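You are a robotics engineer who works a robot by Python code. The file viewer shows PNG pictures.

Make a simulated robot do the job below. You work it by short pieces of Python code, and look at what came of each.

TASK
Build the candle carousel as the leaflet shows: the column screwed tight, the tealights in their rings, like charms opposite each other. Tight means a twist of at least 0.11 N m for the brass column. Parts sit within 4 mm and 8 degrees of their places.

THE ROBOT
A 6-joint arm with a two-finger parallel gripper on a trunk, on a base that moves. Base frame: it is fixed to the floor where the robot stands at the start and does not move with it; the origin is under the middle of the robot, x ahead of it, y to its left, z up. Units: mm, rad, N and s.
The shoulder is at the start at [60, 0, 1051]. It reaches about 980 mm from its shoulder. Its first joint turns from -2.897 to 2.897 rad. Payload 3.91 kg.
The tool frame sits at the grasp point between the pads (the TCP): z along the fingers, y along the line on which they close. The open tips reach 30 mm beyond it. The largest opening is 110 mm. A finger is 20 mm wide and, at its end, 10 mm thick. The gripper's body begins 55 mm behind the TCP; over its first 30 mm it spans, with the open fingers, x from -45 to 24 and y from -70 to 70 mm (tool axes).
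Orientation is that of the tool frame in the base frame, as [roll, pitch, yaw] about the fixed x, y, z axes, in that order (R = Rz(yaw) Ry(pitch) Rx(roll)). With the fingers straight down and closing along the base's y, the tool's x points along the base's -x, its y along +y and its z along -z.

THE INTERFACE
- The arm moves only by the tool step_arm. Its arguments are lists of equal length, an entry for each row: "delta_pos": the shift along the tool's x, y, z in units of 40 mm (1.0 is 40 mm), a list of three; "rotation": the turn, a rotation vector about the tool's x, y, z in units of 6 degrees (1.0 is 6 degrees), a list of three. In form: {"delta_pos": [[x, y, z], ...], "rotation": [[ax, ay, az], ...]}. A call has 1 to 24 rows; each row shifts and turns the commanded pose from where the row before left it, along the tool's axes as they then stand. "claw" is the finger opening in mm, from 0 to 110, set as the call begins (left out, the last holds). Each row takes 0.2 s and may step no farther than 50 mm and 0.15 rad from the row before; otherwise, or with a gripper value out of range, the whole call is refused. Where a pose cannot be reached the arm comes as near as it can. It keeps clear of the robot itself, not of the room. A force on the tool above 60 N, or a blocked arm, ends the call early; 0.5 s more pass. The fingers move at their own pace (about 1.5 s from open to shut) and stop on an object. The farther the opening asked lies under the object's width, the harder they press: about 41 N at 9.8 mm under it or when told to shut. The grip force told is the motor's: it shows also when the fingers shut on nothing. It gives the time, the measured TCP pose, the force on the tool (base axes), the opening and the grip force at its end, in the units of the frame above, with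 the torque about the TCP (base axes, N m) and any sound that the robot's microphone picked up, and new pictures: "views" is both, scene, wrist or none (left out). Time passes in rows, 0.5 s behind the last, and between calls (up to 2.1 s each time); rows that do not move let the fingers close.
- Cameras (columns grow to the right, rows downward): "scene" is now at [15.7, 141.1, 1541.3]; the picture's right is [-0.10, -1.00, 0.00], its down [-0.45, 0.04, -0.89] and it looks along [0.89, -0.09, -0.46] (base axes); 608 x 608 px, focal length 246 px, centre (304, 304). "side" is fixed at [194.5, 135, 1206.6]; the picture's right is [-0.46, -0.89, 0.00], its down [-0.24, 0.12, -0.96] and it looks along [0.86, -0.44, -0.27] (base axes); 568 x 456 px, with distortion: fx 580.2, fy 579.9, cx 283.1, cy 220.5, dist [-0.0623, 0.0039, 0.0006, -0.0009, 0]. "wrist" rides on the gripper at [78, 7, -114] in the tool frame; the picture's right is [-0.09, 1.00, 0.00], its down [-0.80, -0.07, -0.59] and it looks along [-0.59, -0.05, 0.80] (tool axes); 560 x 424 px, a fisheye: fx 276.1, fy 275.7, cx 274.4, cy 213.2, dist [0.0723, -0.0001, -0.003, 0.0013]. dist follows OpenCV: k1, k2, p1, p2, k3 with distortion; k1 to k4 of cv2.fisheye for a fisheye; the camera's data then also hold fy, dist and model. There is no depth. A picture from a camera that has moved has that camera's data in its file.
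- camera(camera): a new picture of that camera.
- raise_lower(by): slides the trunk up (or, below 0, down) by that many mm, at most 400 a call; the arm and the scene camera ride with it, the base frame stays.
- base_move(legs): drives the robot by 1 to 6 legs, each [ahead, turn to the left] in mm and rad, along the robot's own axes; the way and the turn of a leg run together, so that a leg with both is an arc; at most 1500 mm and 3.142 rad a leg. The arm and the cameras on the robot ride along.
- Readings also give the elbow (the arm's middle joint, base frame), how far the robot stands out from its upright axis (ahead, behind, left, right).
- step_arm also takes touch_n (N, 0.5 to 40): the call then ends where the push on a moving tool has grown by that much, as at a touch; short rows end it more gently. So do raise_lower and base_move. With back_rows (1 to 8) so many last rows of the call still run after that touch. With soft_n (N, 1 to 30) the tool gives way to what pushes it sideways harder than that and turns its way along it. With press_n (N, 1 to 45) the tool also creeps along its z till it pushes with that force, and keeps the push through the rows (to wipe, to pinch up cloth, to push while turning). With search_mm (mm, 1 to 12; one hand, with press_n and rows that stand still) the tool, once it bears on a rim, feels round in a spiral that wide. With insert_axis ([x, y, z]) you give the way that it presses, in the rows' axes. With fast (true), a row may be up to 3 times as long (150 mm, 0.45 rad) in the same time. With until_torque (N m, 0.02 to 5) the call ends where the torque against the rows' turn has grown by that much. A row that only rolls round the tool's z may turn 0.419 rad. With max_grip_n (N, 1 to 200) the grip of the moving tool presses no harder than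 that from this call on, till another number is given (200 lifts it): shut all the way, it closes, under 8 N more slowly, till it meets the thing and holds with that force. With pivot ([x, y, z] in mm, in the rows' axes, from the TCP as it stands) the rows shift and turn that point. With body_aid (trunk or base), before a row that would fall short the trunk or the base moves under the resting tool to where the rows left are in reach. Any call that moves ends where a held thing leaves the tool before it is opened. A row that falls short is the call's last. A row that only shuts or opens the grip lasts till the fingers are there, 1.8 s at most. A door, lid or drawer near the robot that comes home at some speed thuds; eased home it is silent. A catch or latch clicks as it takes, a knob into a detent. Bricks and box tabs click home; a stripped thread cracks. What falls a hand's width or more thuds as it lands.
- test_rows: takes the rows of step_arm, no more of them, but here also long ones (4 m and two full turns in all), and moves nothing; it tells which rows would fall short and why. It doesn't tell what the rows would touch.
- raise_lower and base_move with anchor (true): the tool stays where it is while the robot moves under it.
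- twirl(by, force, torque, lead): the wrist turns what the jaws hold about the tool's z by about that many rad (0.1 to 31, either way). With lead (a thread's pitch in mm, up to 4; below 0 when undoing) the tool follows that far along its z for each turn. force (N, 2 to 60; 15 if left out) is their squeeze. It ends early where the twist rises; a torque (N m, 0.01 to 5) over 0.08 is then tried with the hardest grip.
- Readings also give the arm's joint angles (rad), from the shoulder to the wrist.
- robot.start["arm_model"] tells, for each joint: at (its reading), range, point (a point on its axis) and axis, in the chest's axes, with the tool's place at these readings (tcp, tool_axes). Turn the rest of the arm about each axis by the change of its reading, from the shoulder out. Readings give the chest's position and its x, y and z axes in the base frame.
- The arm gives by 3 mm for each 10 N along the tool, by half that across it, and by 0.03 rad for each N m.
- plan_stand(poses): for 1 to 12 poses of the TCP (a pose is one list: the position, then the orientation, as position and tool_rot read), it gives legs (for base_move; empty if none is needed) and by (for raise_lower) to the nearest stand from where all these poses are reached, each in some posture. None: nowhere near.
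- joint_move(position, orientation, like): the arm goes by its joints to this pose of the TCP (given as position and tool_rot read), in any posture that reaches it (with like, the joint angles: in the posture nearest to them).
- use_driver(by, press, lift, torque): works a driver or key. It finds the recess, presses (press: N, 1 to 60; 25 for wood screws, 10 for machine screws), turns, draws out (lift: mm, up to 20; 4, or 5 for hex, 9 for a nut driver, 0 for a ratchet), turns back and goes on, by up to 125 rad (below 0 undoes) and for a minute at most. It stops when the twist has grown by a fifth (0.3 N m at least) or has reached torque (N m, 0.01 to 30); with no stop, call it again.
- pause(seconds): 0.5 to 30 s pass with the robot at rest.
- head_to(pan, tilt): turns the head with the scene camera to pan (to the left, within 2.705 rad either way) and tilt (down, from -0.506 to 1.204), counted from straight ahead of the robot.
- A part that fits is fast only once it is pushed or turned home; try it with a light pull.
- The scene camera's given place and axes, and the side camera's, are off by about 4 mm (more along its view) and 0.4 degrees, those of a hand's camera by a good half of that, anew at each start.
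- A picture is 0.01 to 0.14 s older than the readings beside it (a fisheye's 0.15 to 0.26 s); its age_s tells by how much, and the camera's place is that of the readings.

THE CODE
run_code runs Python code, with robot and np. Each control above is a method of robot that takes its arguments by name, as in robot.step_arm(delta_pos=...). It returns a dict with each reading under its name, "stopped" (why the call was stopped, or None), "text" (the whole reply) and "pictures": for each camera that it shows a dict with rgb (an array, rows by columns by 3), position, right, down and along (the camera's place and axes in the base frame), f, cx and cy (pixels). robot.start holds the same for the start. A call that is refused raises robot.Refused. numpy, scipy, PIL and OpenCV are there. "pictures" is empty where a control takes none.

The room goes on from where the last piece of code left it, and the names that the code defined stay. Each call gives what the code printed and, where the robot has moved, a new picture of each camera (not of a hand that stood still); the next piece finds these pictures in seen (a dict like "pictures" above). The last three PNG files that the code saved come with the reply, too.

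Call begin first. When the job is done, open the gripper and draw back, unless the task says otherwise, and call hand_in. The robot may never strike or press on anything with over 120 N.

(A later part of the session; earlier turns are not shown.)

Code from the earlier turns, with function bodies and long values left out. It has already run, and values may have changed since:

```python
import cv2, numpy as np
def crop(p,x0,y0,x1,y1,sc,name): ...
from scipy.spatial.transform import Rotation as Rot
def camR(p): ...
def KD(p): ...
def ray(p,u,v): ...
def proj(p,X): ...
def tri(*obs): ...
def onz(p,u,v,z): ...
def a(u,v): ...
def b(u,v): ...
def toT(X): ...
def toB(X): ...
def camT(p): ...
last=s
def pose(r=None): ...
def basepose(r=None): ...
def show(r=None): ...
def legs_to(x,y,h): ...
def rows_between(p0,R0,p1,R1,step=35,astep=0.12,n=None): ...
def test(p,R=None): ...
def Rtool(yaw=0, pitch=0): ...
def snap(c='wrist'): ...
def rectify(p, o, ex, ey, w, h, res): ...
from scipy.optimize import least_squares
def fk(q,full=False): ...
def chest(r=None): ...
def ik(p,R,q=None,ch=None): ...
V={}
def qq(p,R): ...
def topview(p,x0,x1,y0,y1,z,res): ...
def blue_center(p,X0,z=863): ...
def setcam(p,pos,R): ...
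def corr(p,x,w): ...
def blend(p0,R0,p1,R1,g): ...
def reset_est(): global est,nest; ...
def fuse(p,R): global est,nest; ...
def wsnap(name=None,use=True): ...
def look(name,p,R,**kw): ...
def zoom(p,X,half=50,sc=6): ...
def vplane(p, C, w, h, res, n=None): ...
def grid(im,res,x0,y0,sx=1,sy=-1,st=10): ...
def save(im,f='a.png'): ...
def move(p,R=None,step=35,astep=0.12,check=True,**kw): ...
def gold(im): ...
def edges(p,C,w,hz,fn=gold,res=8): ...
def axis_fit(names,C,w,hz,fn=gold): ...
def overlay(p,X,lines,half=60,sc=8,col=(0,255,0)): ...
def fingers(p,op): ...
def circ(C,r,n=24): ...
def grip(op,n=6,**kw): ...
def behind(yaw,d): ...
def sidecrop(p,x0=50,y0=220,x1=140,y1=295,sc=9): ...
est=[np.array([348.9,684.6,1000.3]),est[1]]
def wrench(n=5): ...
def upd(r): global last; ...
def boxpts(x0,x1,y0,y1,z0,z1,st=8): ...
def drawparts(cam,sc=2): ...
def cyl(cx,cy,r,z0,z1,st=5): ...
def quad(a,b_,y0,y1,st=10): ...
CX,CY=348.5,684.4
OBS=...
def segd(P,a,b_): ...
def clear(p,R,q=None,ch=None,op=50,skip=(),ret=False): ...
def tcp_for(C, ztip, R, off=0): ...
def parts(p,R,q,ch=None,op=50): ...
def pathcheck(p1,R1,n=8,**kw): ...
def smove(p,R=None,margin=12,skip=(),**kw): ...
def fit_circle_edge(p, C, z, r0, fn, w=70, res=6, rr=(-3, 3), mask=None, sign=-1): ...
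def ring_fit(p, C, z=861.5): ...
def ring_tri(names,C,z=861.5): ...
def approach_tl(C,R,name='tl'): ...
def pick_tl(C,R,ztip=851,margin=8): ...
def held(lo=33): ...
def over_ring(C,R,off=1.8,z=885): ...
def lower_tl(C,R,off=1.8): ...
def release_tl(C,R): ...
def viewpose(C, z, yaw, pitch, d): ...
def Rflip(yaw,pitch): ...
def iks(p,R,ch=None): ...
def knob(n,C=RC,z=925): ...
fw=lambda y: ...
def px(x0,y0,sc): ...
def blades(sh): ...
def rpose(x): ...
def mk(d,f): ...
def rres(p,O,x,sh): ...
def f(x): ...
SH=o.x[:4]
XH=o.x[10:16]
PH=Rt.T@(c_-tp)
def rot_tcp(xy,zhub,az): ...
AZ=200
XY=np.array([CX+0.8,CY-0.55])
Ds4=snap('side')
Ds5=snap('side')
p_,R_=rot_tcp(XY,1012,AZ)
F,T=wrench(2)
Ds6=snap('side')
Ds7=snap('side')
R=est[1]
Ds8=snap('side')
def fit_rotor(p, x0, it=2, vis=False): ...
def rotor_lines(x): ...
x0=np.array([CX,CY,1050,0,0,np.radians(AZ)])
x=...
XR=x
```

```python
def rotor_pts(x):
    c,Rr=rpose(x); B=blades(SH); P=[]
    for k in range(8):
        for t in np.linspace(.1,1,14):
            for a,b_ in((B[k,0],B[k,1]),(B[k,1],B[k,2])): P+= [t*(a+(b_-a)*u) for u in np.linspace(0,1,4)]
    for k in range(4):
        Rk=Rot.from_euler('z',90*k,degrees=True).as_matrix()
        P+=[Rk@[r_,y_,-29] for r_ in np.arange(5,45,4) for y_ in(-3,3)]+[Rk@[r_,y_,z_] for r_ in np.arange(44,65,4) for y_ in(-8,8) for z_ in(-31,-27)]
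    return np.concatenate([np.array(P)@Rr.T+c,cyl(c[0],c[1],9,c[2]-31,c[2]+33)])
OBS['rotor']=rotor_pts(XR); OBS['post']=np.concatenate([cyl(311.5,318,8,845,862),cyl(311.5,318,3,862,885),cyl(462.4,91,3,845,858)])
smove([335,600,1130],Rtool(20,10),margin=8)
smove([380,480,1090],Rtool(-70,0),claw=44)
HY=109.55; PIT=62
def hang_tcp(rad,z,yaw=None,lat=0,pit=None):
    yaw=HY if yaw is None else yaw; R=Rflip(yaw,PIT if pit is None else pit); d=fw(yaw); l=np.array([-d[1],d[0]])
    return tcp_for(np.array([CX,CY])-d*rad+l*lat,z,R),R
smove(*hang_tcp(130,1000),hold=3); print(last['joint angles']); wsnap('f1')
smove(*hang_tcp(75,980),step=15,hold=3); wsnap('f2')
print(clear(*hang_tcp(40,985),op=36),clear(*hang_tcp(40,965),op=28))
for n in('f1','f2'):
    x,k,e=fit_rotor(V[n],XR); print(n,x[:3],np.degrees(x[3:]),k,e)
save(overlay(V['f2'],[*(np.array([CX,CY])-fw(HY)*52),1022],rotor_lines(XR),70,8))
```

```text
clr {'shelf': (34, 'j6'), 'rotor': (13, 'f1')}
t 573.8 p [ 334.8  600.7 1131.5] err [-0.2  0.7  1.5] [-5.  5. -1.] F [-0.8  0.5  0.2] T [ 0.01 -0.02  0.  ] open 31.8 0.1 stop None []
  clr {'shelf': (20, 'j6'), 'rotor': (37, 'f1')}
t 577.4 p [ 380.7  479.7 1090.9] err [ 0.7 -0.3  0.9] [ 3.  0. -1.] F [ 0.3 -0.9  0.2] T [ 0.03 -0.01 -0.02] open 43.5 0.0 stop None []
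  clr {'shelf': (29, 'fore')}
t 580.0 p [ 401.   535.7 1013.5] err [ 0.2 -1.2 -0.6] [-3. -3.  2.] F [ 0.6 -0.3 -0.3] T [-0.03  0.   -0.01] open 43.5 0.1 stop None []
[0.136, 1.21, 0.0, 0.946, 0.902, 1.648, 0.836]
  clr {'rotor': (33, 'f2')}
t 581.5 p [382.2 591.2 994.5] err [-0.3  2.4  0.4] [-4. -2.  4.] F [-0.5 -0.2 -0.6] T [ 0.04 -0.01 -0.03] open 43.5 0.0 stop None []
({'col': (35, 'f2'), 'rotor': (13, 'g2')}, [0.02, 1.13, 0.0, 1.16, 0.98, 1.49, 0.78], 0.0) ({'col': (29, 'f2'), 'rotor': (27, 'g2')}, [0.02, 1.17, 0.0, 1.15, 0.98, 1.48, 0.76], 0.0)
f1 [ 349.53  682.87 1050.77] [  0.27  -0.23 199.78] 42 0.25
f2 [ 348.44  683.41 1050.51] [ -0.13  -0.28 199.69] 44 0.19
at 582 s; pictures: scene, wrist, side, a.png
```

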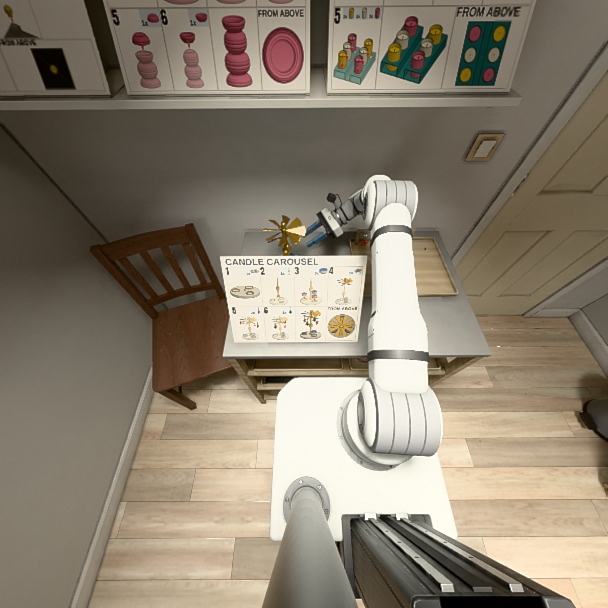

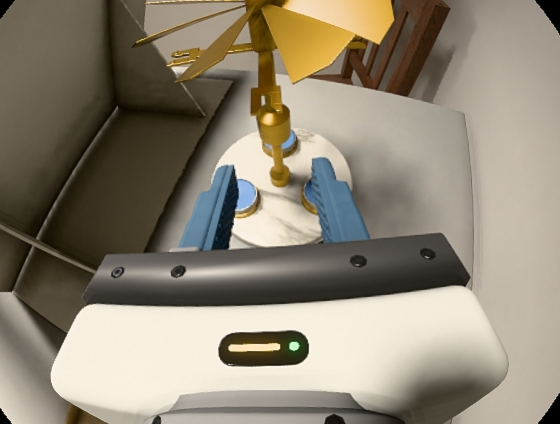

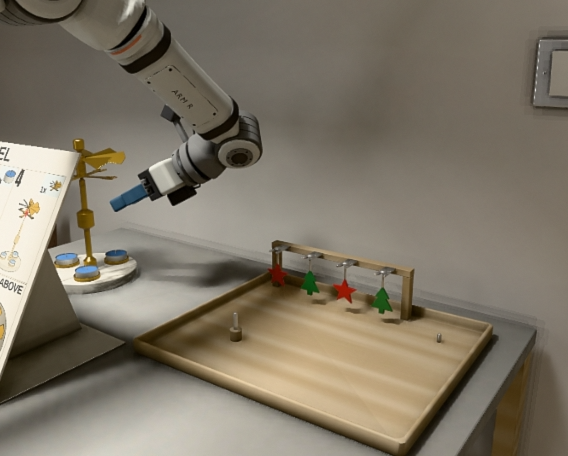

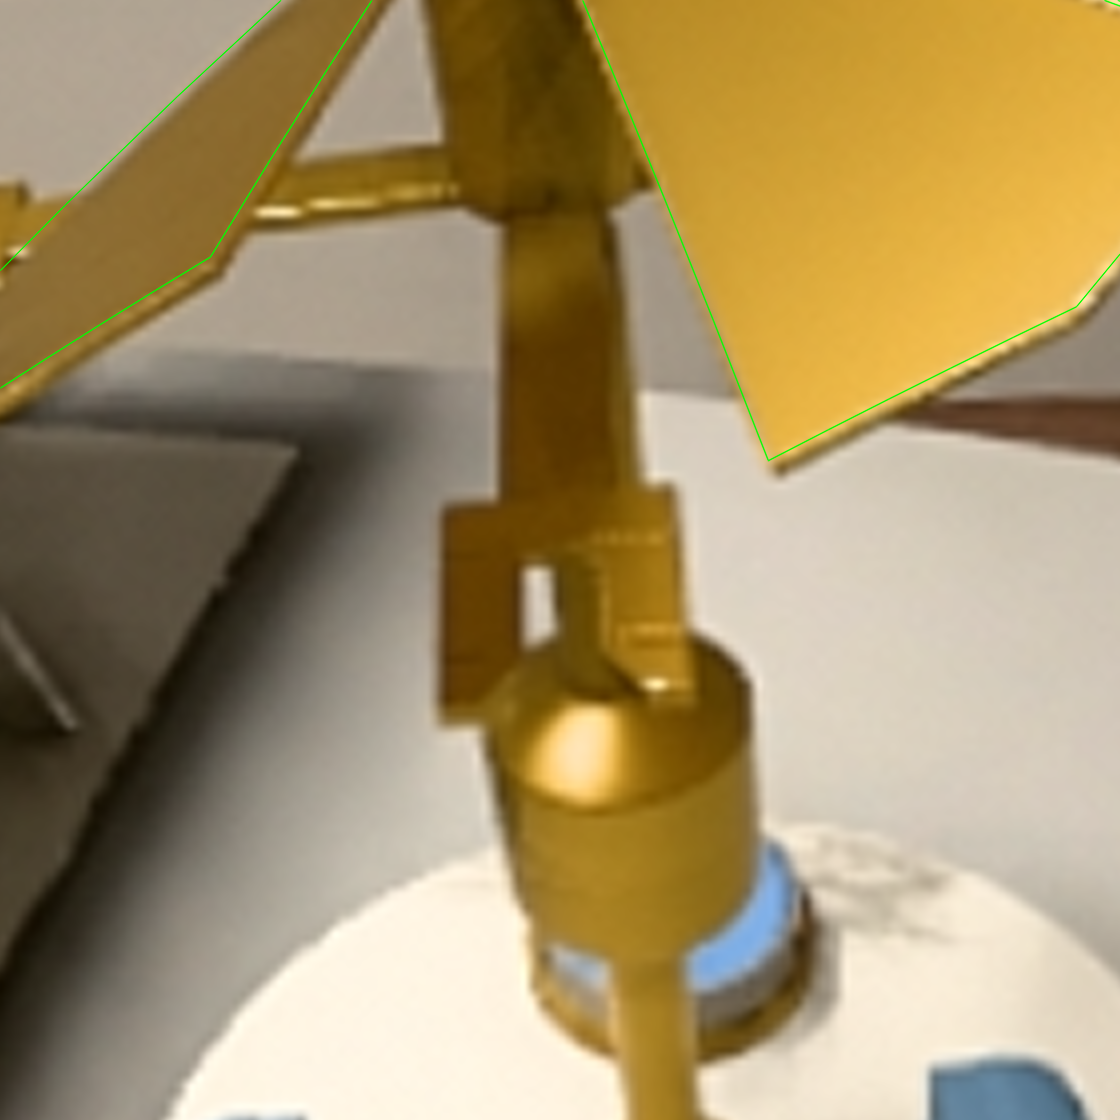

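```python
def armview(p,x,k,zrel,r0=36,r1=72,w=30,res=16):
    c,Rr=rpose(x); Rk=Rr@Rot.from_euler('z',90*k,degrees=True).as_matrix()
    im=rectify(p,c+Rk@[r0,-w/2,zrel],Rk[:,1],Rk[:,0],w,r1-r0,res); return grid(im,res,-w/2,r0,1,1,5)
xf2=fit_rotor(V['f2'],XR)[0]; xf1=fit_rotor(V['f1'],XR)[0]
save(np.hstack([armview(V['ro6'],XH,0,-28.5),armview(V['ro12'],XR,0,-28.5),armview(V['f2'],xf2,1,-28.5),armview(V['f1'],xf1,1,-28.5)]))
def armside(p,x,k,res=12):
    c,Rr=rpose(x); Rk=Rr@Rot.from_euler('z',90*k,degrees=True).as_matrix()
    return grid(rectify(p,c+Rk@[30,0,-15],Rk[:,0],-Rk[:,2],45,28,res),res,30,-15,1,-1,5)
x1=fit_rotor(V['ro1'],[311.5,318,892.3,0,0,np.radians(181.4)])[0]; print(x1[:3],np.degrees(x1[3:]))
save(np.hstack([armside(V['ro1'],x1,0),armside(V['ro1'],x1,2),armside(V['f1'],xf1,0)]),'b.png')
HEADS={'t1':np.array([470.5,182.]),'s1':np.array([469,242.]),'t2':np.array([467.5,302.5]),'s2':np.array([466,363.])}
RY=1.4
def rack_tcp(H,depth,z,yaw=None,pit=None,lat=0):
    yaw=RY if yaw is None else yaw; R=Rflip(yaw,PIT if pit is None else pit); d=fw(yaw)
    return tcp_for(H+d*depth+np.array([-d[1],d[0]])*lat,z,R),R
for n,H in HEADS.items():
    for yaw in (RY,25):
        print(n,yaw,clear(*rack_tcp(H,11,875,yaw),q=[.3,1.2,0,1.5,2.3,.8,.3],op=44))
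```

```text
[311.82 317.82 892.77] [ -0.01  -0.54 180.85]
t1 1.4 ({'rack': (0, 'f2'), 'table': (32, 'body')}, [0.5, 1.18, 0.0, 1.46, 2.36, 0.68, 0.39], 0.0)
t1 25 ({'rack': (0, 'f1'), 'post': (41, 'body'), 'table': (32, 'body')}, [0.59, 1.28, 0.0, 1.2, 1.67, 0.86, 0.77], 0.0)
s1 1.4 ({'rack': (0, 'f1'), 'post': (25, 'body'), 'table': (32, 'body')}, [0.41, 1.15, 0.0, 1.57, 2.54, 0.71, 0.27], 0.0)
s1 25 ({'rack': (0, 'f1'), 'table': (32, 'body')}, [0.51, 1.22, 0.0, 1.36, 1.82, 0.83, 0.63], 0.0)
t2 1.4 ({'rack': (0, 'f1'), 'post': (23, 'body'), 'table': (32, 'body')}, [0.31, 1.12, 0.0, 1.65, 2.7, 0.74, 0.17], 0.0)
t2 25 ({'rack': (0, 'f1'), 'post': (15, 'body'), 'table': (32, 'body')}, [0.42, 1.18, 0.0, 1.48, 1.98, 0.82, 0.51], 0.0)
s2 1.4 ({'leaf': (13, 'fore2'), 'rack': (0, 'f1'), 'post': (23, 'body'), 'table': (32, 'body')}, [0.2, 1.1, 0.0, 1.71, 2.86, 0.76, 0.1], 0.0)
s2 25 ({'rack': (0, 'f1'), 'post': (26, 'body'), 'table': (32, 'body')}, [0.33, 1.14, 0.0, 1.57, 2.14, 0.81, 0.4], 0.0)
at 582 s; pictures: a.png, b.png
```

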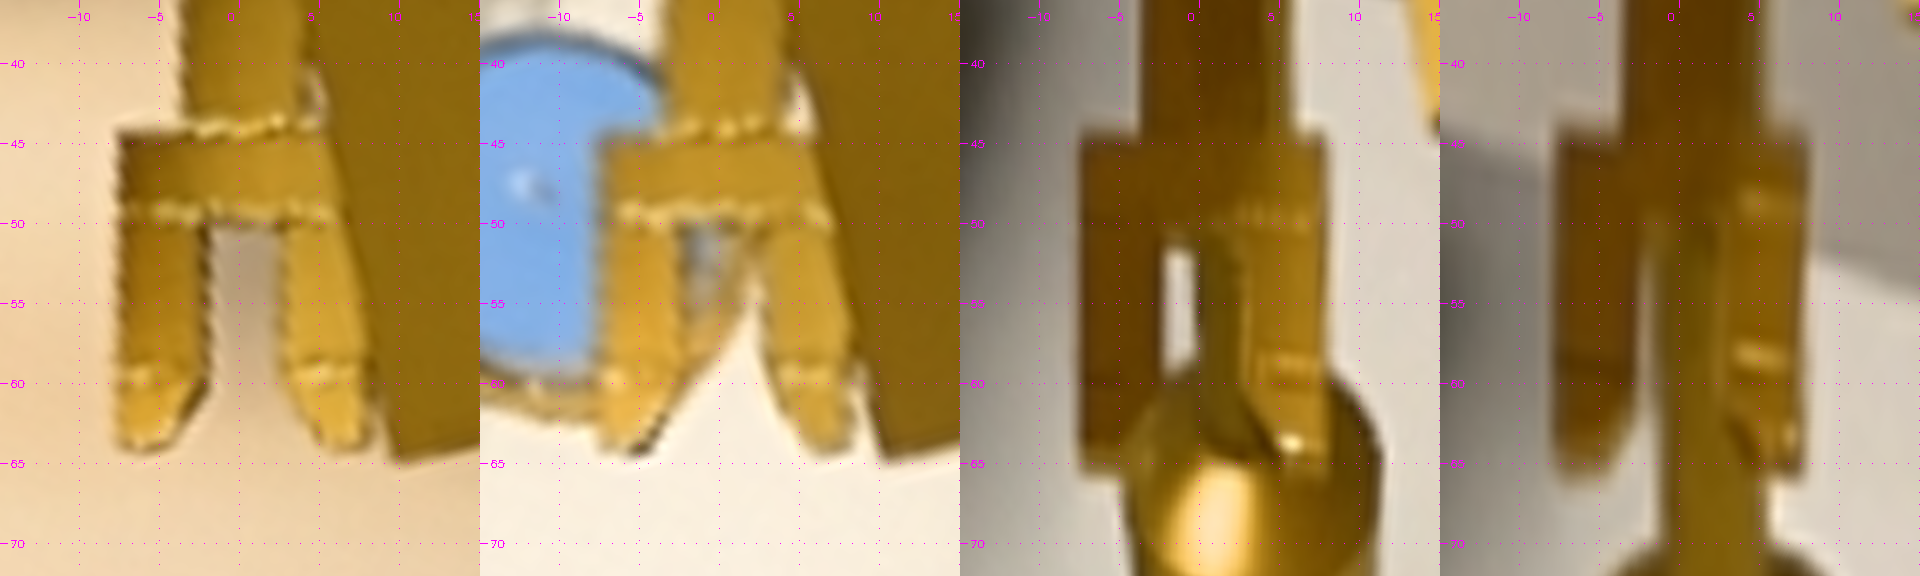

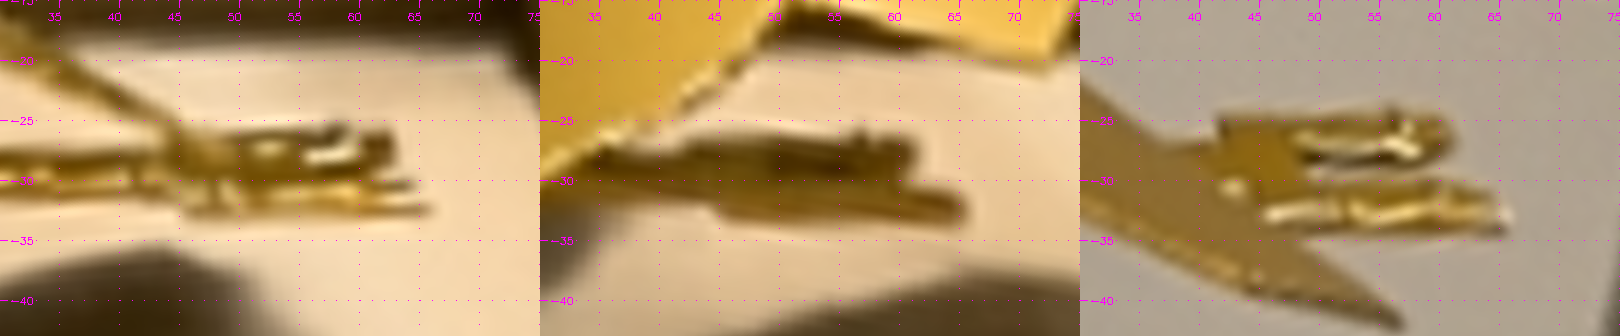

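```python
OBS['rack']=np.concatenate([boxpts(490,508,148,396,845,925,6)]+[boxpts(H[0]-13,492,H[1]-8,H[1]+8,917,926,4) for H in HEADS.values()])
for n,H in HEADS.items(): OBS[n]=boxpts(H[0]-2,H[0]+2,H[1]-18,H[1]+18,858,900,4)
smove(*hang_tcp(140,1010))
RM=Rflip(60,PIT); PM=tcp_for([420,400],1010,RM)
smove(PM,RM)
smove(*rack_tcp(HEADS['s1'],-60,960),claw=48)
smove(*rack_tcp(HEADS['s1'],-45,893),step=20,hold=3); wsnap('k1'); print(last['joint angles'])
def rackview(p,H,w=150,h=85,res=9,yaw=None):
    d=fw(RY if yaw is None else yaw); im,o,ex=vplane(p,[*H,888],w,h,res,n=[*d,0]); return grid(im,res,-w/2,888+h/2,1,-1,10)
save(rackview(V['k1'],HEADS['s1']-1.5*fw(RY),180,85,9))
```

```text
clr {'rotor': (34, 'f2')}
t 582.7 p [ 404.8  528.  1022.7] err [ 0.6  0.5 -1.4] [-5. -2.  4.] F [ 0.8 -0.3 -0.1] T [-0.   -0.02 -0.04] open 43.5 0.0 stop None []
t 584.9 p [ 406.2  376.7 1023.1] err [-0.6 -0.3 -1. ] [ 2. -1. -6.] F [-0.1 -0.4 -0.3] T [0.01 0.   0.  ] open 43.5 0.1 stop None []
t 587.2 p [382.6 239.5 973.7] err [ 0.1 -0.4 -0.4] [-1.  2.  1.] F [ 0.6  0.  -0.9] T [-0.02  0.    0.  ] open 47.7 0.1 stop None []
  clr {'rack': (34, 'f1'), 'post': (14, 'body'), 's1': (38, 'f1'), 't2': (39, 'f2')}
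t 588.7 p [397.8 240.6 906.7] err [ 0.3  0.3 -0.4] [-2.  2.  1.] F [-0.4 -0.4 -0.1] T [ 0.02  0.01 -0.02] open 47.7 0.1 stop None []
[0.454, 1.051, 0.0, 1.773, 2.546, 0.806, 0.197]
at 589 s; pictures: scene, wrist, side, a.png
```

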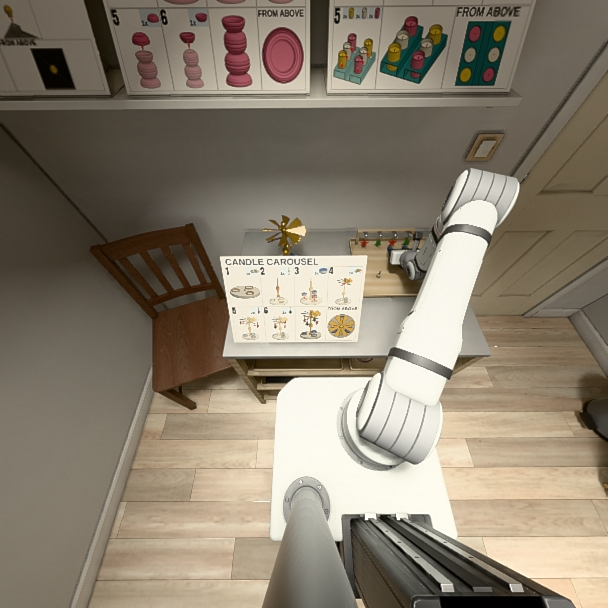

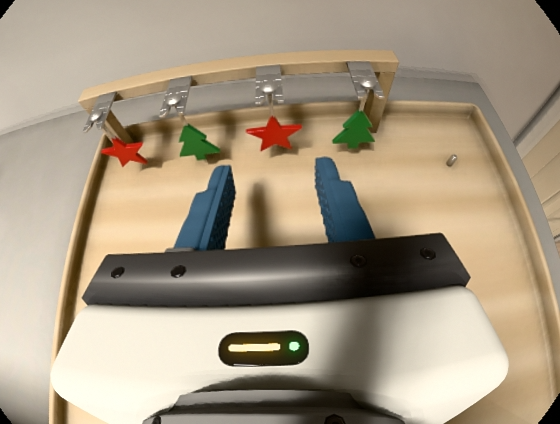

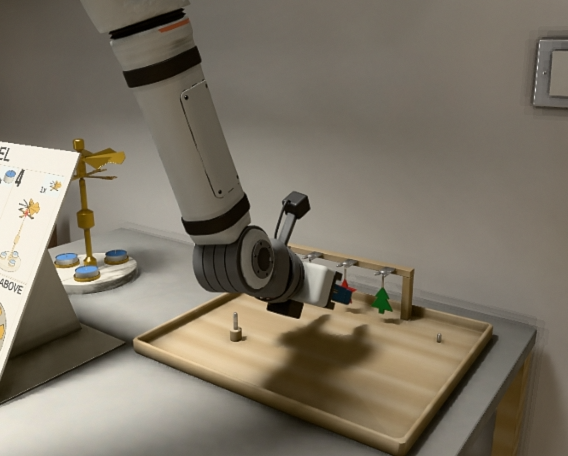

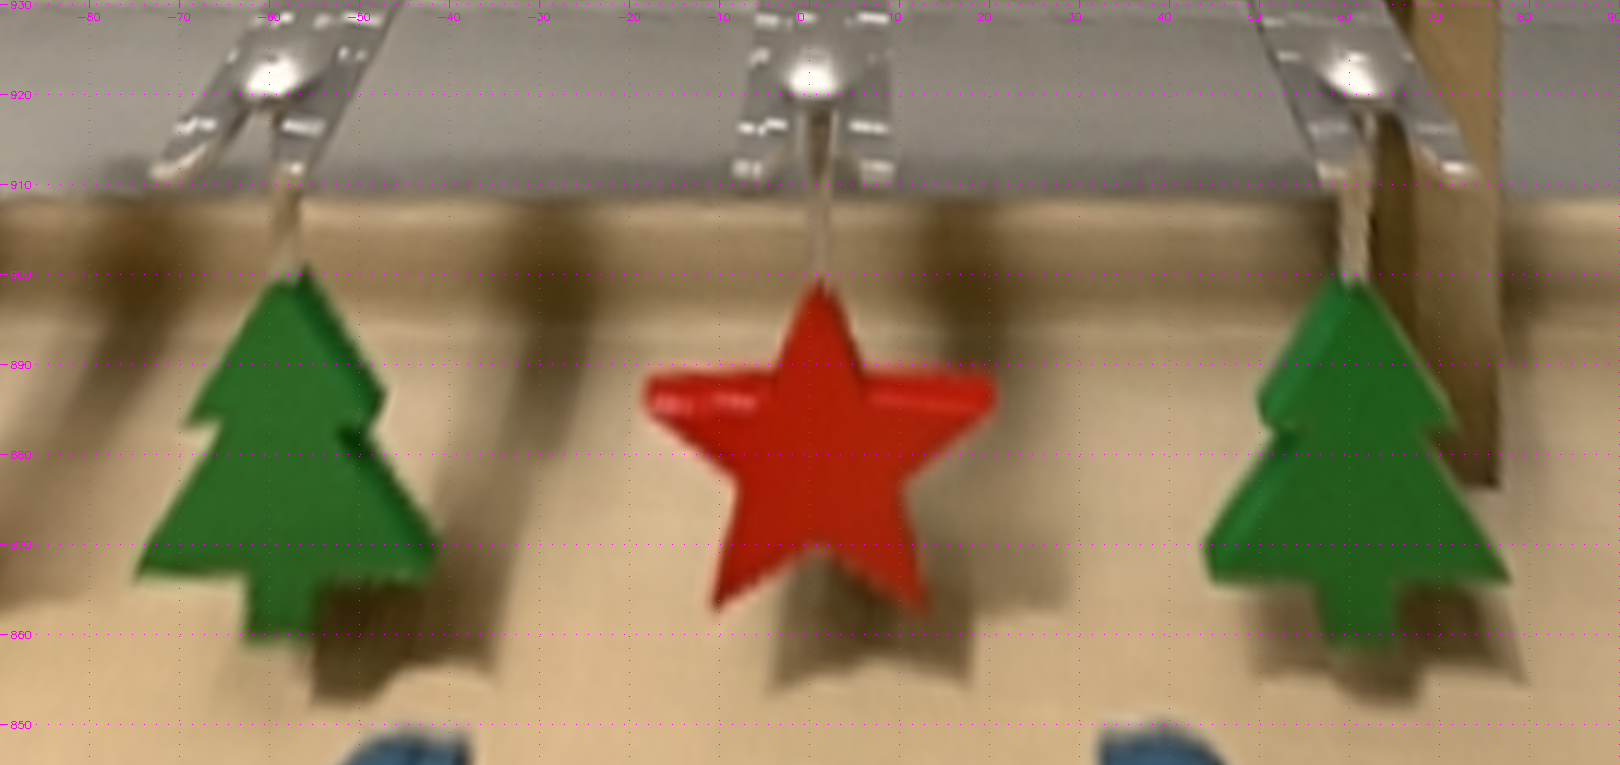

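```python
smove(*rack_tcp(HEADS['s1'],-18,888),step=12,hold=3,margin=8); wsnap('k2')
smove(*rack_tcp(HEADS['s1'],-45,905),step=20)
smove(*rack_tcp(HEADS['s1'],-50,890,yaw=28),step=20,hold=3,margin=8); wsnap('k3')
def poly(kind,sh):
    # outline in (lateral, up); origin at the middle of the widest points
    if kind=='s':
        Ro,Ri=sh[:2]; a=np.radians(90+36*np.arange(10)); r=np.where(np.arange(10)%2==0,Ro,Ri)
        return np.c_[r*np.cos(a),r*np.sin(a)-Ro*np.sin(np.radians(18))]
    w,h,w2,h2,wn,wt,ht=sh[:7]; half=[(w2,h2),(wn,h2),(w,0),(wt,0),(wt,-ht)]
    return np.array([(0,h)]+half+[(-a,b_) for a,b_ in half[::-1]])
def cpose(x): return x[:3],Rot.from_euler('ZYX',[x[3],x[4],x[5]]).as_matrix()   # x axis: plate normal
def cfaces(kind,sh,x):
    c,Rr=cpose(x); P=poly(kind,sh); t=sh[-1]/2
    return [np.c_[np.full(len(P),sx*t),P]@Rr.T+c for sx in(-1,1)]
def cmask(p,kind):
    im=p['rgb'].astype(np.float32)+6; r,g,b_=im[...,0],im[...,1],im[...,2]
    return np.clip(((r-g)/(r+g)-0.22)/0.32,0,1) if kind=='s' else np.clip(((g-r)/(r+g)+0.03)/0.26,0,1)
def render(p,kind,sh,x,box,ss=8):
    F=[(proj(p,f)-box[:2]+0.5)*ss-0.5 for f in cfaces(kind,sh,x)]; im=np.zeros(((box[3]-box[1])*ss,(box[2]-box[0])*ss),np.uint8); n=len(F[0])
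    for q in F+[np.array([F[0][i],F[0][(i+1)%n],F[1][(i+1)%n],F[1][i]]) for i in range(n)]: cv2.fillPoly(im,[np.round(q*16).astype(np.int32)],255,cv2.LINE_8,4)
    return cv2.GaussianBlur(cv2.resize(im.astype(np.float32)/255,None,fx=1/ss,fy=1/ss,interpolation=cv2.INTER_AREA),(0,0),0.8)
def cbox(p,kind,sh,x,m=7):
    u=proj(p,np.concatenate(cfaces(kind,sh,x))); return np.array([max(0,u[:,0].min()-m),max(0,u[:,1].min()-m),min(559,u[:,0].max()+m),min(423,u[:,1].max()+m)]).astype(int)
def gn(f,x,steps,it=12):
    x=np.array(x,float); steps=np.array(steps,float); lam=1e-2; r=f(x)
    for i in range(it):
        J=np.stack([(f(x+np.eye(len(x))[k]*steps[k])-f(x-np.eye(len(x))[k]*steps[k]))/2 for k in range(len(x))],1); H=J.T@J
        for t in range(6):
            d=np.linalg.solve(H+lam*np.diag(np.diag(H)+1e-6),-J.T@r); r2=f(x+d*steps)
            if r2@r2<r@r: x=x+d*steps; r=r2; lam/=3; break
            lam*=5
        else: break
    return x,r
def fit_charm(views,kind,sh,x0,shape=False,prior=None):
    x0=np.array(x0,float); boxes=[cbox(p,kind,sh,x0) for p in views]; M=[cv2.GaussianBlur(cmask(p,kind),(0,0),0.6)[b_[1]:b_[3],b_[0]:b_[2]] for p,b_ in zip(views,boxes)]
    pr=np.zeros(6) if prior is None else np.array(prior,float)
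    def f(y):
        s_=y[6:] if shape else sh
        return np.concatenate([(render(p,kind,s_,y[:6],b_)-m).ravel() for p,b_,m in zip(views,boxes,M)]+[(y[:6]-x0)*pr])
    y,r=gn(f,np.r_[x0,sh] if shape else x0,[.3,.3,.3,.03,.03,.02]+([.3]*len(sh) if shape else []))
    return y,round(float(np.sqrt((r**2).mean())),3)
CSH={'s':np.array([20.2,9,4.]),'t':np.array([16.5,33,10.5,16,7,4,8,4.])}
y,e=fit_charm([V[n] for n in('k1','k2','k3')],'s',CSH['s'],[467.3,241,887.7,np.radians(1.4),0,0],True); print(y[:3],np.degrees(y[3:6]),y[6:],e); CSH['s']=y[6:]; XS1=y[:6]
y,e=fit_charm([V[n] for n in('k1','k3')],'t',CSH['t'],[466,301,868.3,np.radians(1.4),0,0],True); print(y[:3],np.degrees(y[3:6]),y[6:],e); CSH['t']=y[6:]; XT2=y[:6]
def clines(kind,x):
    c,Rr=cpose(x); hh={'s':33,'t':52}[kind]
    return [np.vstack([f,f[:1]]) for f in cfaces(kind,CSH[kind],x)]+[[c,c+Rr[:,2]*hh],circ([0,0,hh],5.5)@Rr.T+c]
save(np.hstack([overlay(V[n],XS1[:3]+[0,0,10],clines('s',XS1)+clines('t',XT2),50,6) for n in('k1','k2','k3')]))
```

```text
clr {'rack': (24, 'f2'), 'post': (15, 'body'), 't1': (14, 'f1'), 's1': (12, 'f1'), 't2': (14, 'f2')}
t 590.0 p [425.1 240.7 900.5] err [ 0.6 -0.2 -1.6] [-2.  4.  3.] F [ 0.  -0.1  0.3] T [0.01 0.   0.05] open 47.7 0.0 stop None []
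  clr {'rack': (23, 'f2'), 'post': (22, 'body'), 't1': (17, 'f1'), 's1': (15, 'f1'), 't2': (17, 'f2')}
t 591.0 p [397.  240.4 919.8] err [-0.5  0.2  0.7] [-1.  2.  2.] F [-0.5  0.   0.3] T [0. 0. 0.] open 47.7 0.0 stop None []
  clr {'rack': (22, 'f1'), 'post': (25, 'body'), 't1': (24, 'f1'), 's1': (35, 'f1')}
t 592.4 p [400.8 207.8 902.8] err [-0.6  1.7 -1.3] [ 5. -3. -4.] F [ 0.7  0.5 -0.6] T [ 0.01 -0.   -0.01] open 47.7 0.0 stop None []
[468.43 240.92 885.48] [ 1.11 -0.41  0.06] [19.65  8.34  3.36] 0.06
[468.22 301.16 865.92] [-1.24 -0.65 -0.16] [16.48 31.77 10.52 17.28  5.05  3.39  6.55  3.69] 0.048
at 592 s; pictures: scene, wrist, side, a.png
```

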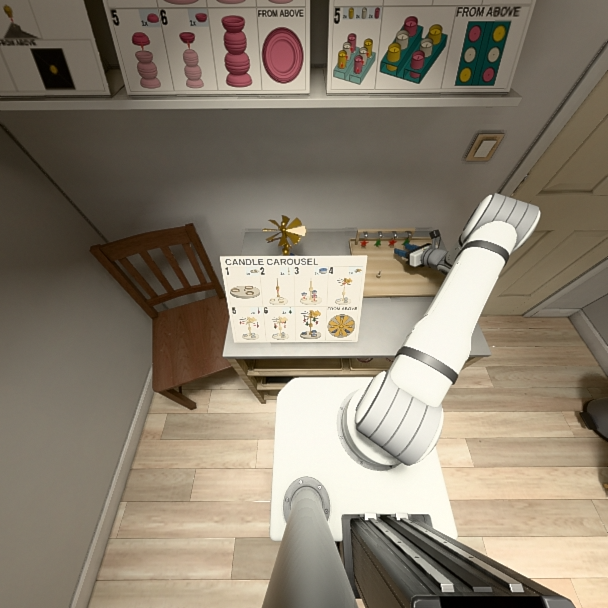

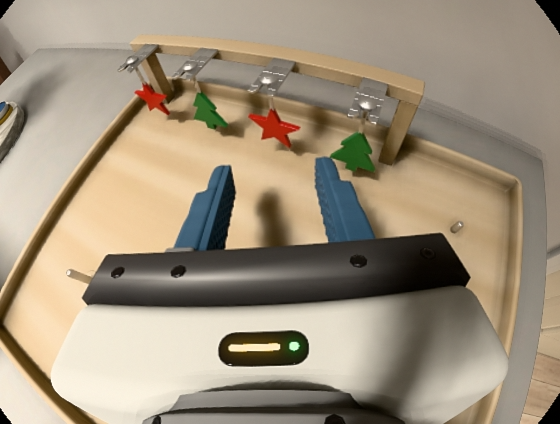

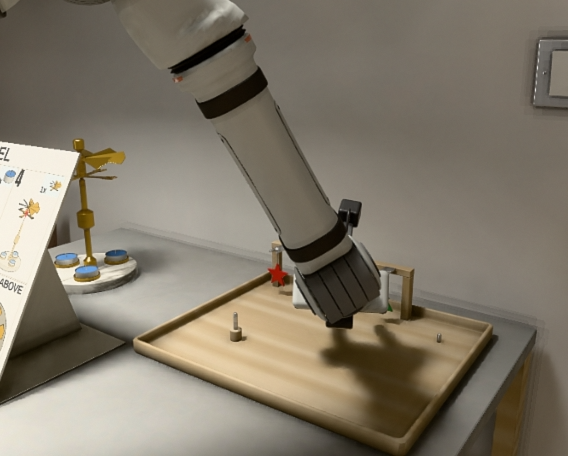

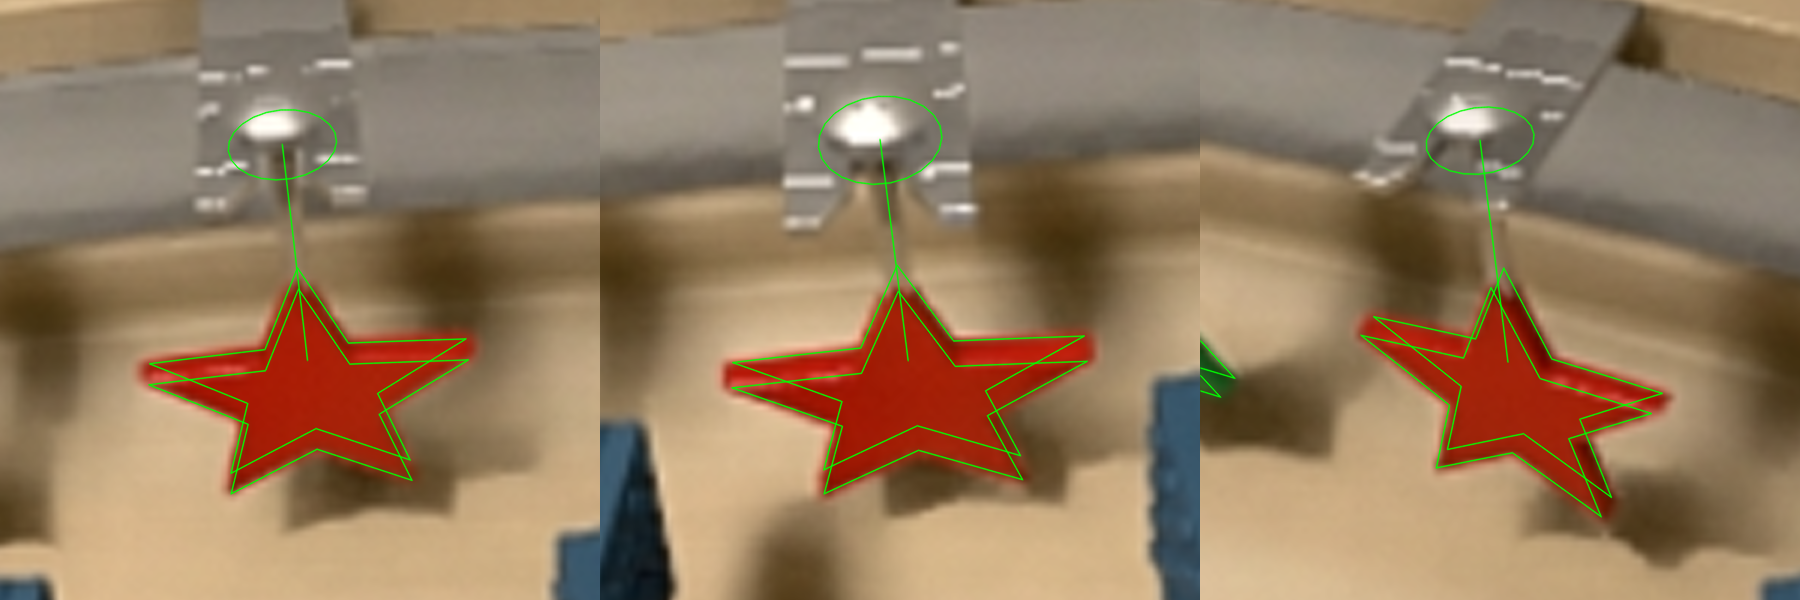

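```python
HH={'s':35.5,'t':55.2}
def clines(kind,x):
    c,Rr=cpose(x); hh=HH[kind]
    return [np.vstack([f,f[:1]]) for f in cfaces(kind,CSH[kind],x)]+[[c,c+Rr[:,2]*hh],circ([0,0,hh],5.5)@Rr.T+c]
def ctcp(x,back=0,dz=0,yaw=None,pit=None,deep=11):
    yaw=np.degrees(x[3]) if yaw is None else yaw; R=Rflip(yaw,PIT if pit is None else pit)
    return x[:3]+R[:,2]*(deep-30)-np.r_[fw(yaw)*back,-dz],R
def cfit(name,kind,x0,prior=(.15,.15,.15,1,1,1),show_=True,f='a.png'):
    y,e=fit_charm([V[name]],kind,CSH[kind],x0,prior=prior); tp,Rt=V[name]['tp']; c,Rr=cpose(y)
    print(name,y[:3],np.degrees(y[3:6]),e,'in tool',Rt.T@(c-tp),'head',c+Rr[:,2]*HH[kind])
    if show_: save(overlay(V[name],y[:3]+[0,0,HH[kind]/2.5],clines(kind,y),60,8),f)
    return y
XS1[4:]=0
smove(*ctcp(XS1,45,10),step=20,margin=8)
smove(*ctcp(XS1,25),step=12,hold=3,margin=8); wsnap('k4'); y=cfit('k4','s',XS1,show_=False)
XS1[1]=y[1]
move(*ctcp(XS1),step=5,hold=3,touch_n=2); wsnap('k5'); y=cfit('k5','s',XS1)
```

```text
clr {'rack': (23, 'f1'), 'post': (16, 'body'), 't1': (24, 'f1'), 's1': (30, 'f1'), 't2': (30, 'f2')}
t 593.9 p [406.3 240.2 905.4] err [-0.4  0.5  1. ] [ 5. -1. -1.] F [-0.5  0.3 -0.1] T [ 0.   -0.01  0.01] open 47.7 0.1 stop None []
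  clr {'rack': (28, 'f2'), 'post': (16, 'body'), 't1': (12, 'f1'), 's1': (11, 'f2'), 't2': (13, 'f2'), 'table': (37, 'body')}
t 595.0 p [426.7 240.3 894.6] err [0.  0.2 0.2] [ 5. -1. -1.] F [-0.6  0.4  0.4] T [0.   0.02 0.01] open 47.7 0.0 stop None []
k4 [467.67 241.26 885.9 ] [ 1.28 -0.51 -0.02] 0.061 in tool [11.93 -0.31 40.14] head [467.35 241.27 921.4 ]
t 597.0 p [451.  242.5 893.2] err [-0.7  1.6 -1.2] [-3. -3. -0.] F [ 0.2  0.4 -0.4] T [ 0.02 -0.   -0.02] open 47.7 0.1 stop None []
k5 [466.3  241.22 888.67] [ 2.04 -1.49  1.01] 0.076 in tool [ 2.33  0.74 15.56] head [465.4  240.56 924.15]
at 597 s; pictures: scene, wrist, side, a.png
```

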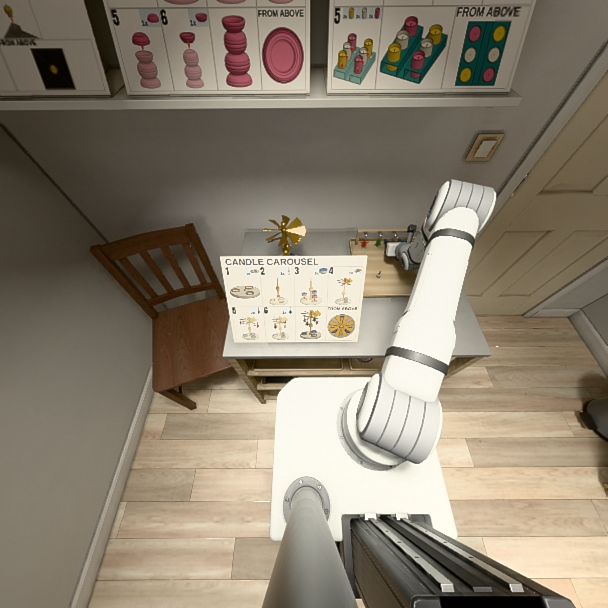

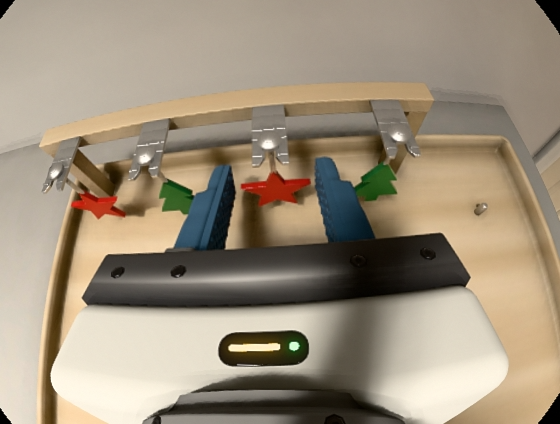

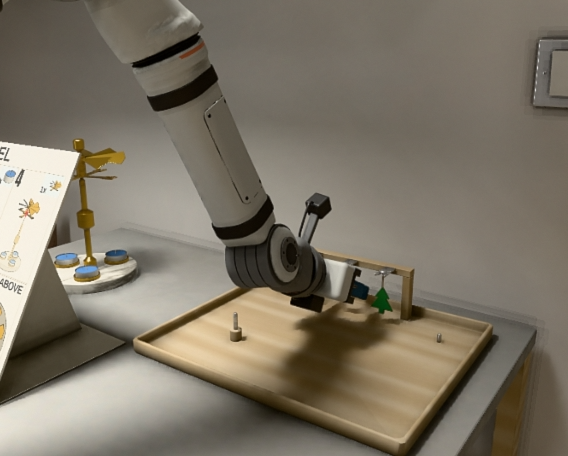

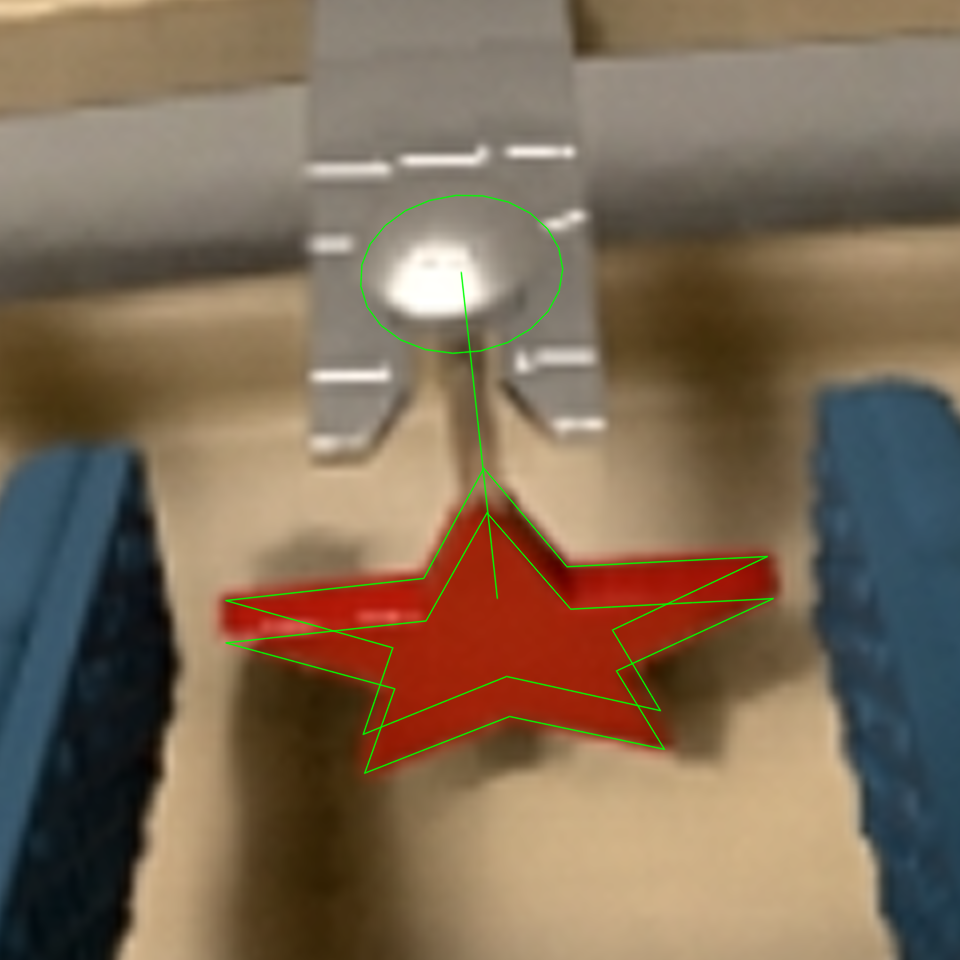

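```python
CSH['s'][0]=20.1
move(est[0]+est[1][:,1]*0.8,est[1],hold=2,fz=False)
grip(43,3,max_grip_n=4); grip(35.5,8,max_grip_n=4)
PR=(1,1,1,1,1,1)
wsnap('k6'); y6=cfit('k6','s',XS1,PR)
upd(robot.pause(seconds=10)); print(last['opening'],last['finger_force'])
wsnap('k7',use=False); y7=cfit('k7','s',XS1,PR,f='b.png')
```

```text
t 597.7 p [451.6 241.4 894.4] err [-0.   0.9  0.3] [-2.  1.  1.] F [ 0.2  0.6 -0.7] T [-0.    0.01  0.01] open 47.7 0.0 stop None []
grip 41.7 0.0 F [ 0.6 -0.1 -0.5] T [-0.02  0.    0.01] None [451.9 241.5 894.7]
grip 39.3 6.3 F [0.6 0.3 0.7] T [ 0.04 -0.02 -0.02] None [452.1 241.4 894.6]
k6 [467.66 240.97 886.35] [ 1.51 -0.32  0.24] 0.091 in tool [ 0.49 -0.31 17.69] head [467.46 240.81 921.85]
39.3 6.3
k7 [468.19 241.07 885.94] [ 1.58 -0.12  0.18] 0.091 in tool [ 0.17 -0.28 18.24] head [468.12 240.95 921.44]
at 611 s; pictures: scene, wrist, side, a.png, b.png
```

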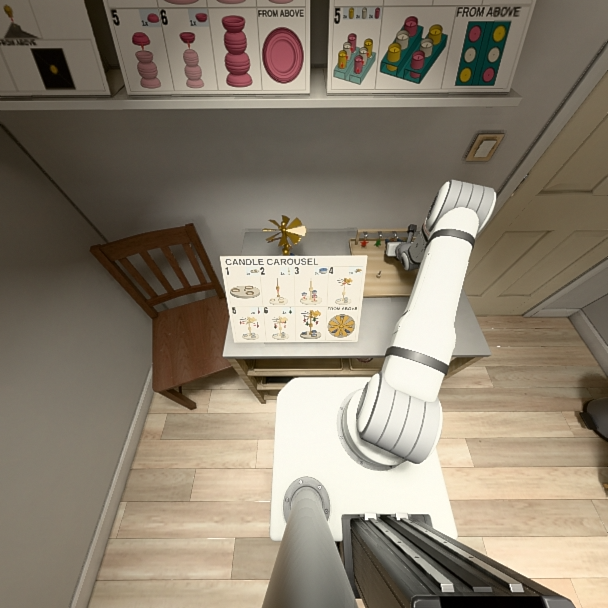

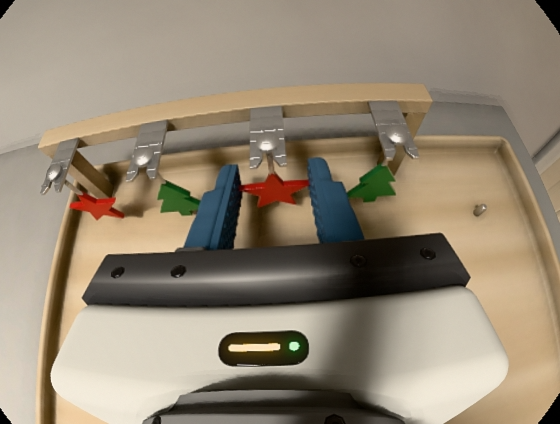

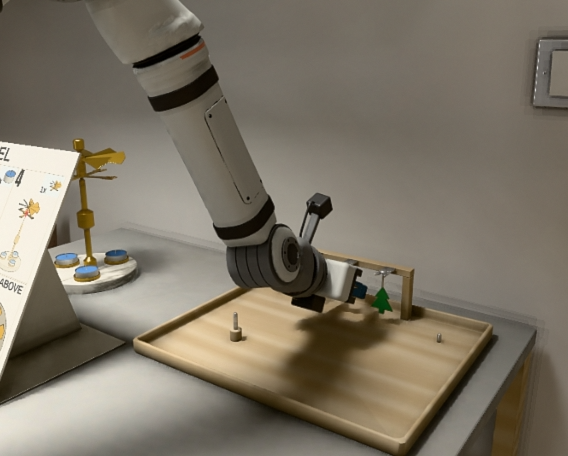

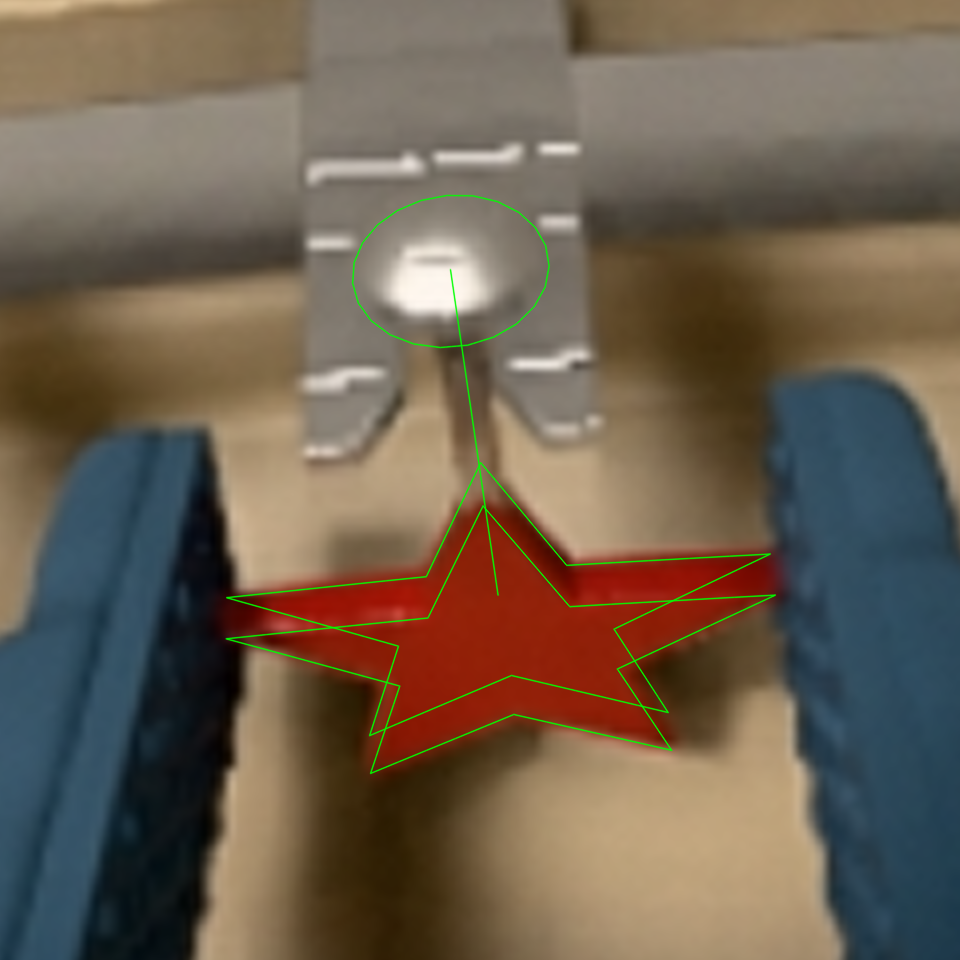

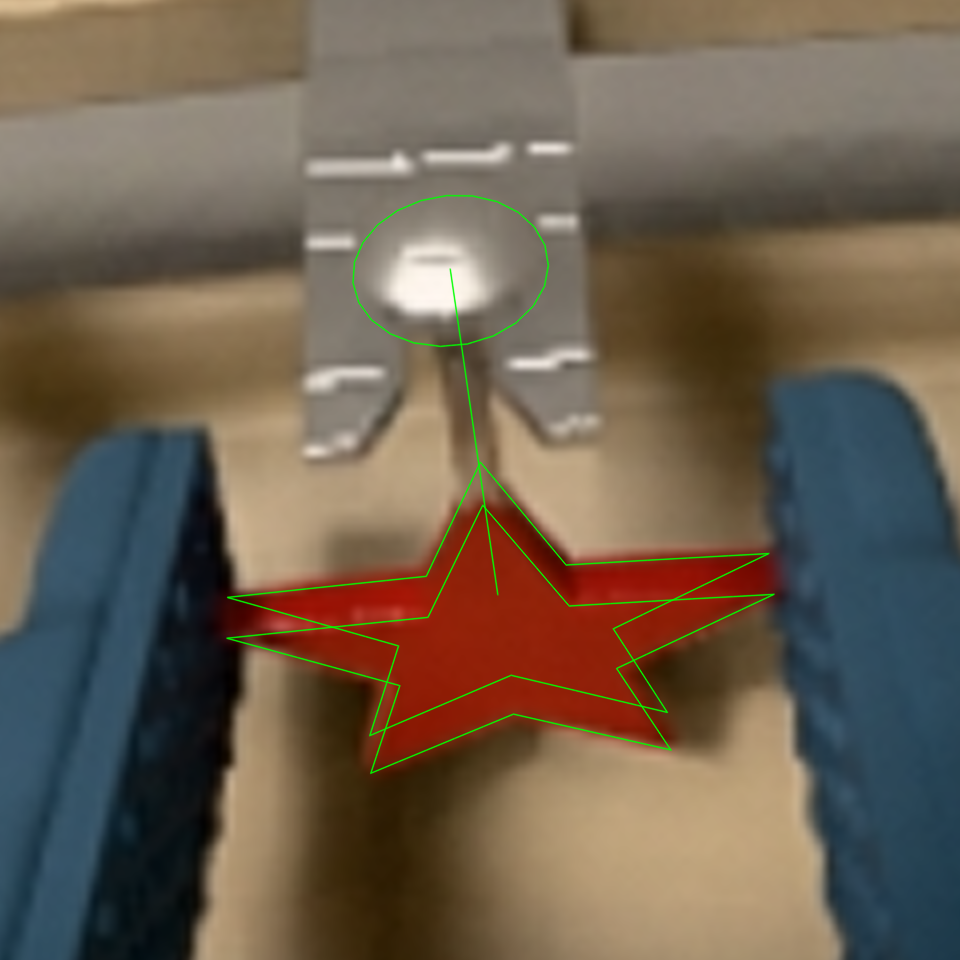

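```python
def inhand(name,y):
    tp,Rt=V[name]['tp']; c,Rr=cpose(y); return Rt.T@(c-tp),Rt.T@Rr
def predicted(IH,tpR=None):
    tp,Rt=tpR or est; e=Rot.from_matrix(Rt@IH[1]).as_euler('ZYX'); return np.r_[tp+Rt@IH[0],e]
IH=inhand('k7',y7)
def unrack(kind,IH,lo):
    p0,R=est[0].copy(),est[1].copy()
    move(p0+[0,0,5],R,step=1.5,hold=2); held(lo)
    wsnap('u1'); cfit('u1',kind,predicted(IH,V['u1']['tp']),PR)
    move(p0+np.r_[-fw(RY)*14,5],R,step=2,hold=1,touch_n=2); held(lo)
    move(p0+np.r_[-fw(RY)*35,12],R,step=5,hold=3); held(lo)
    wsnap('u2'); return cfit('u2',kind,predicted(IH,V['u2']['tp']),PR,f='b.png')
y=unrack('s',IH,36)
```

```text
t 612.2 p [451.5 241.  899.3] err [-0.2  0.7  0.2] [-3.  3. -2.] F [ 0.  -0.1  0. ] T [-0.03 -0.01  0.01] open 39.3 6.2 stop None []
u1 [467.62 241.41 890.81] [ 1.35 -0.5   0.06] 0.086 in tool [ 0.22 -0.3  18.16] head [467.31 241.37 926.3 ]
t 614.1 p [437.2 240.7 899.7] err [-0.5  0.7  0.6] [-2.  1.  2.] F [-0.7  0.  -0.2] T [ 0.    0.   -0.01] open 39.3 6.6 stop None []
t 616.0 p [417.1 239.9 907.9] err [0.4 0.4 1.8] [-2.  3.  1.] F [-0.4  1.  -0.3] T [0.01 0.02 0.02] open 39.3 6.5 stop None []
u2 [433.35 240.51 898.01] [ 0.98 -0.61 -0.11] 0.085 in tool [-0.04 -0.38 18.62] head [432.97 240.58 933.51]
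at 616 s; pictures: scene, wrist, side, a.png, b.png
```

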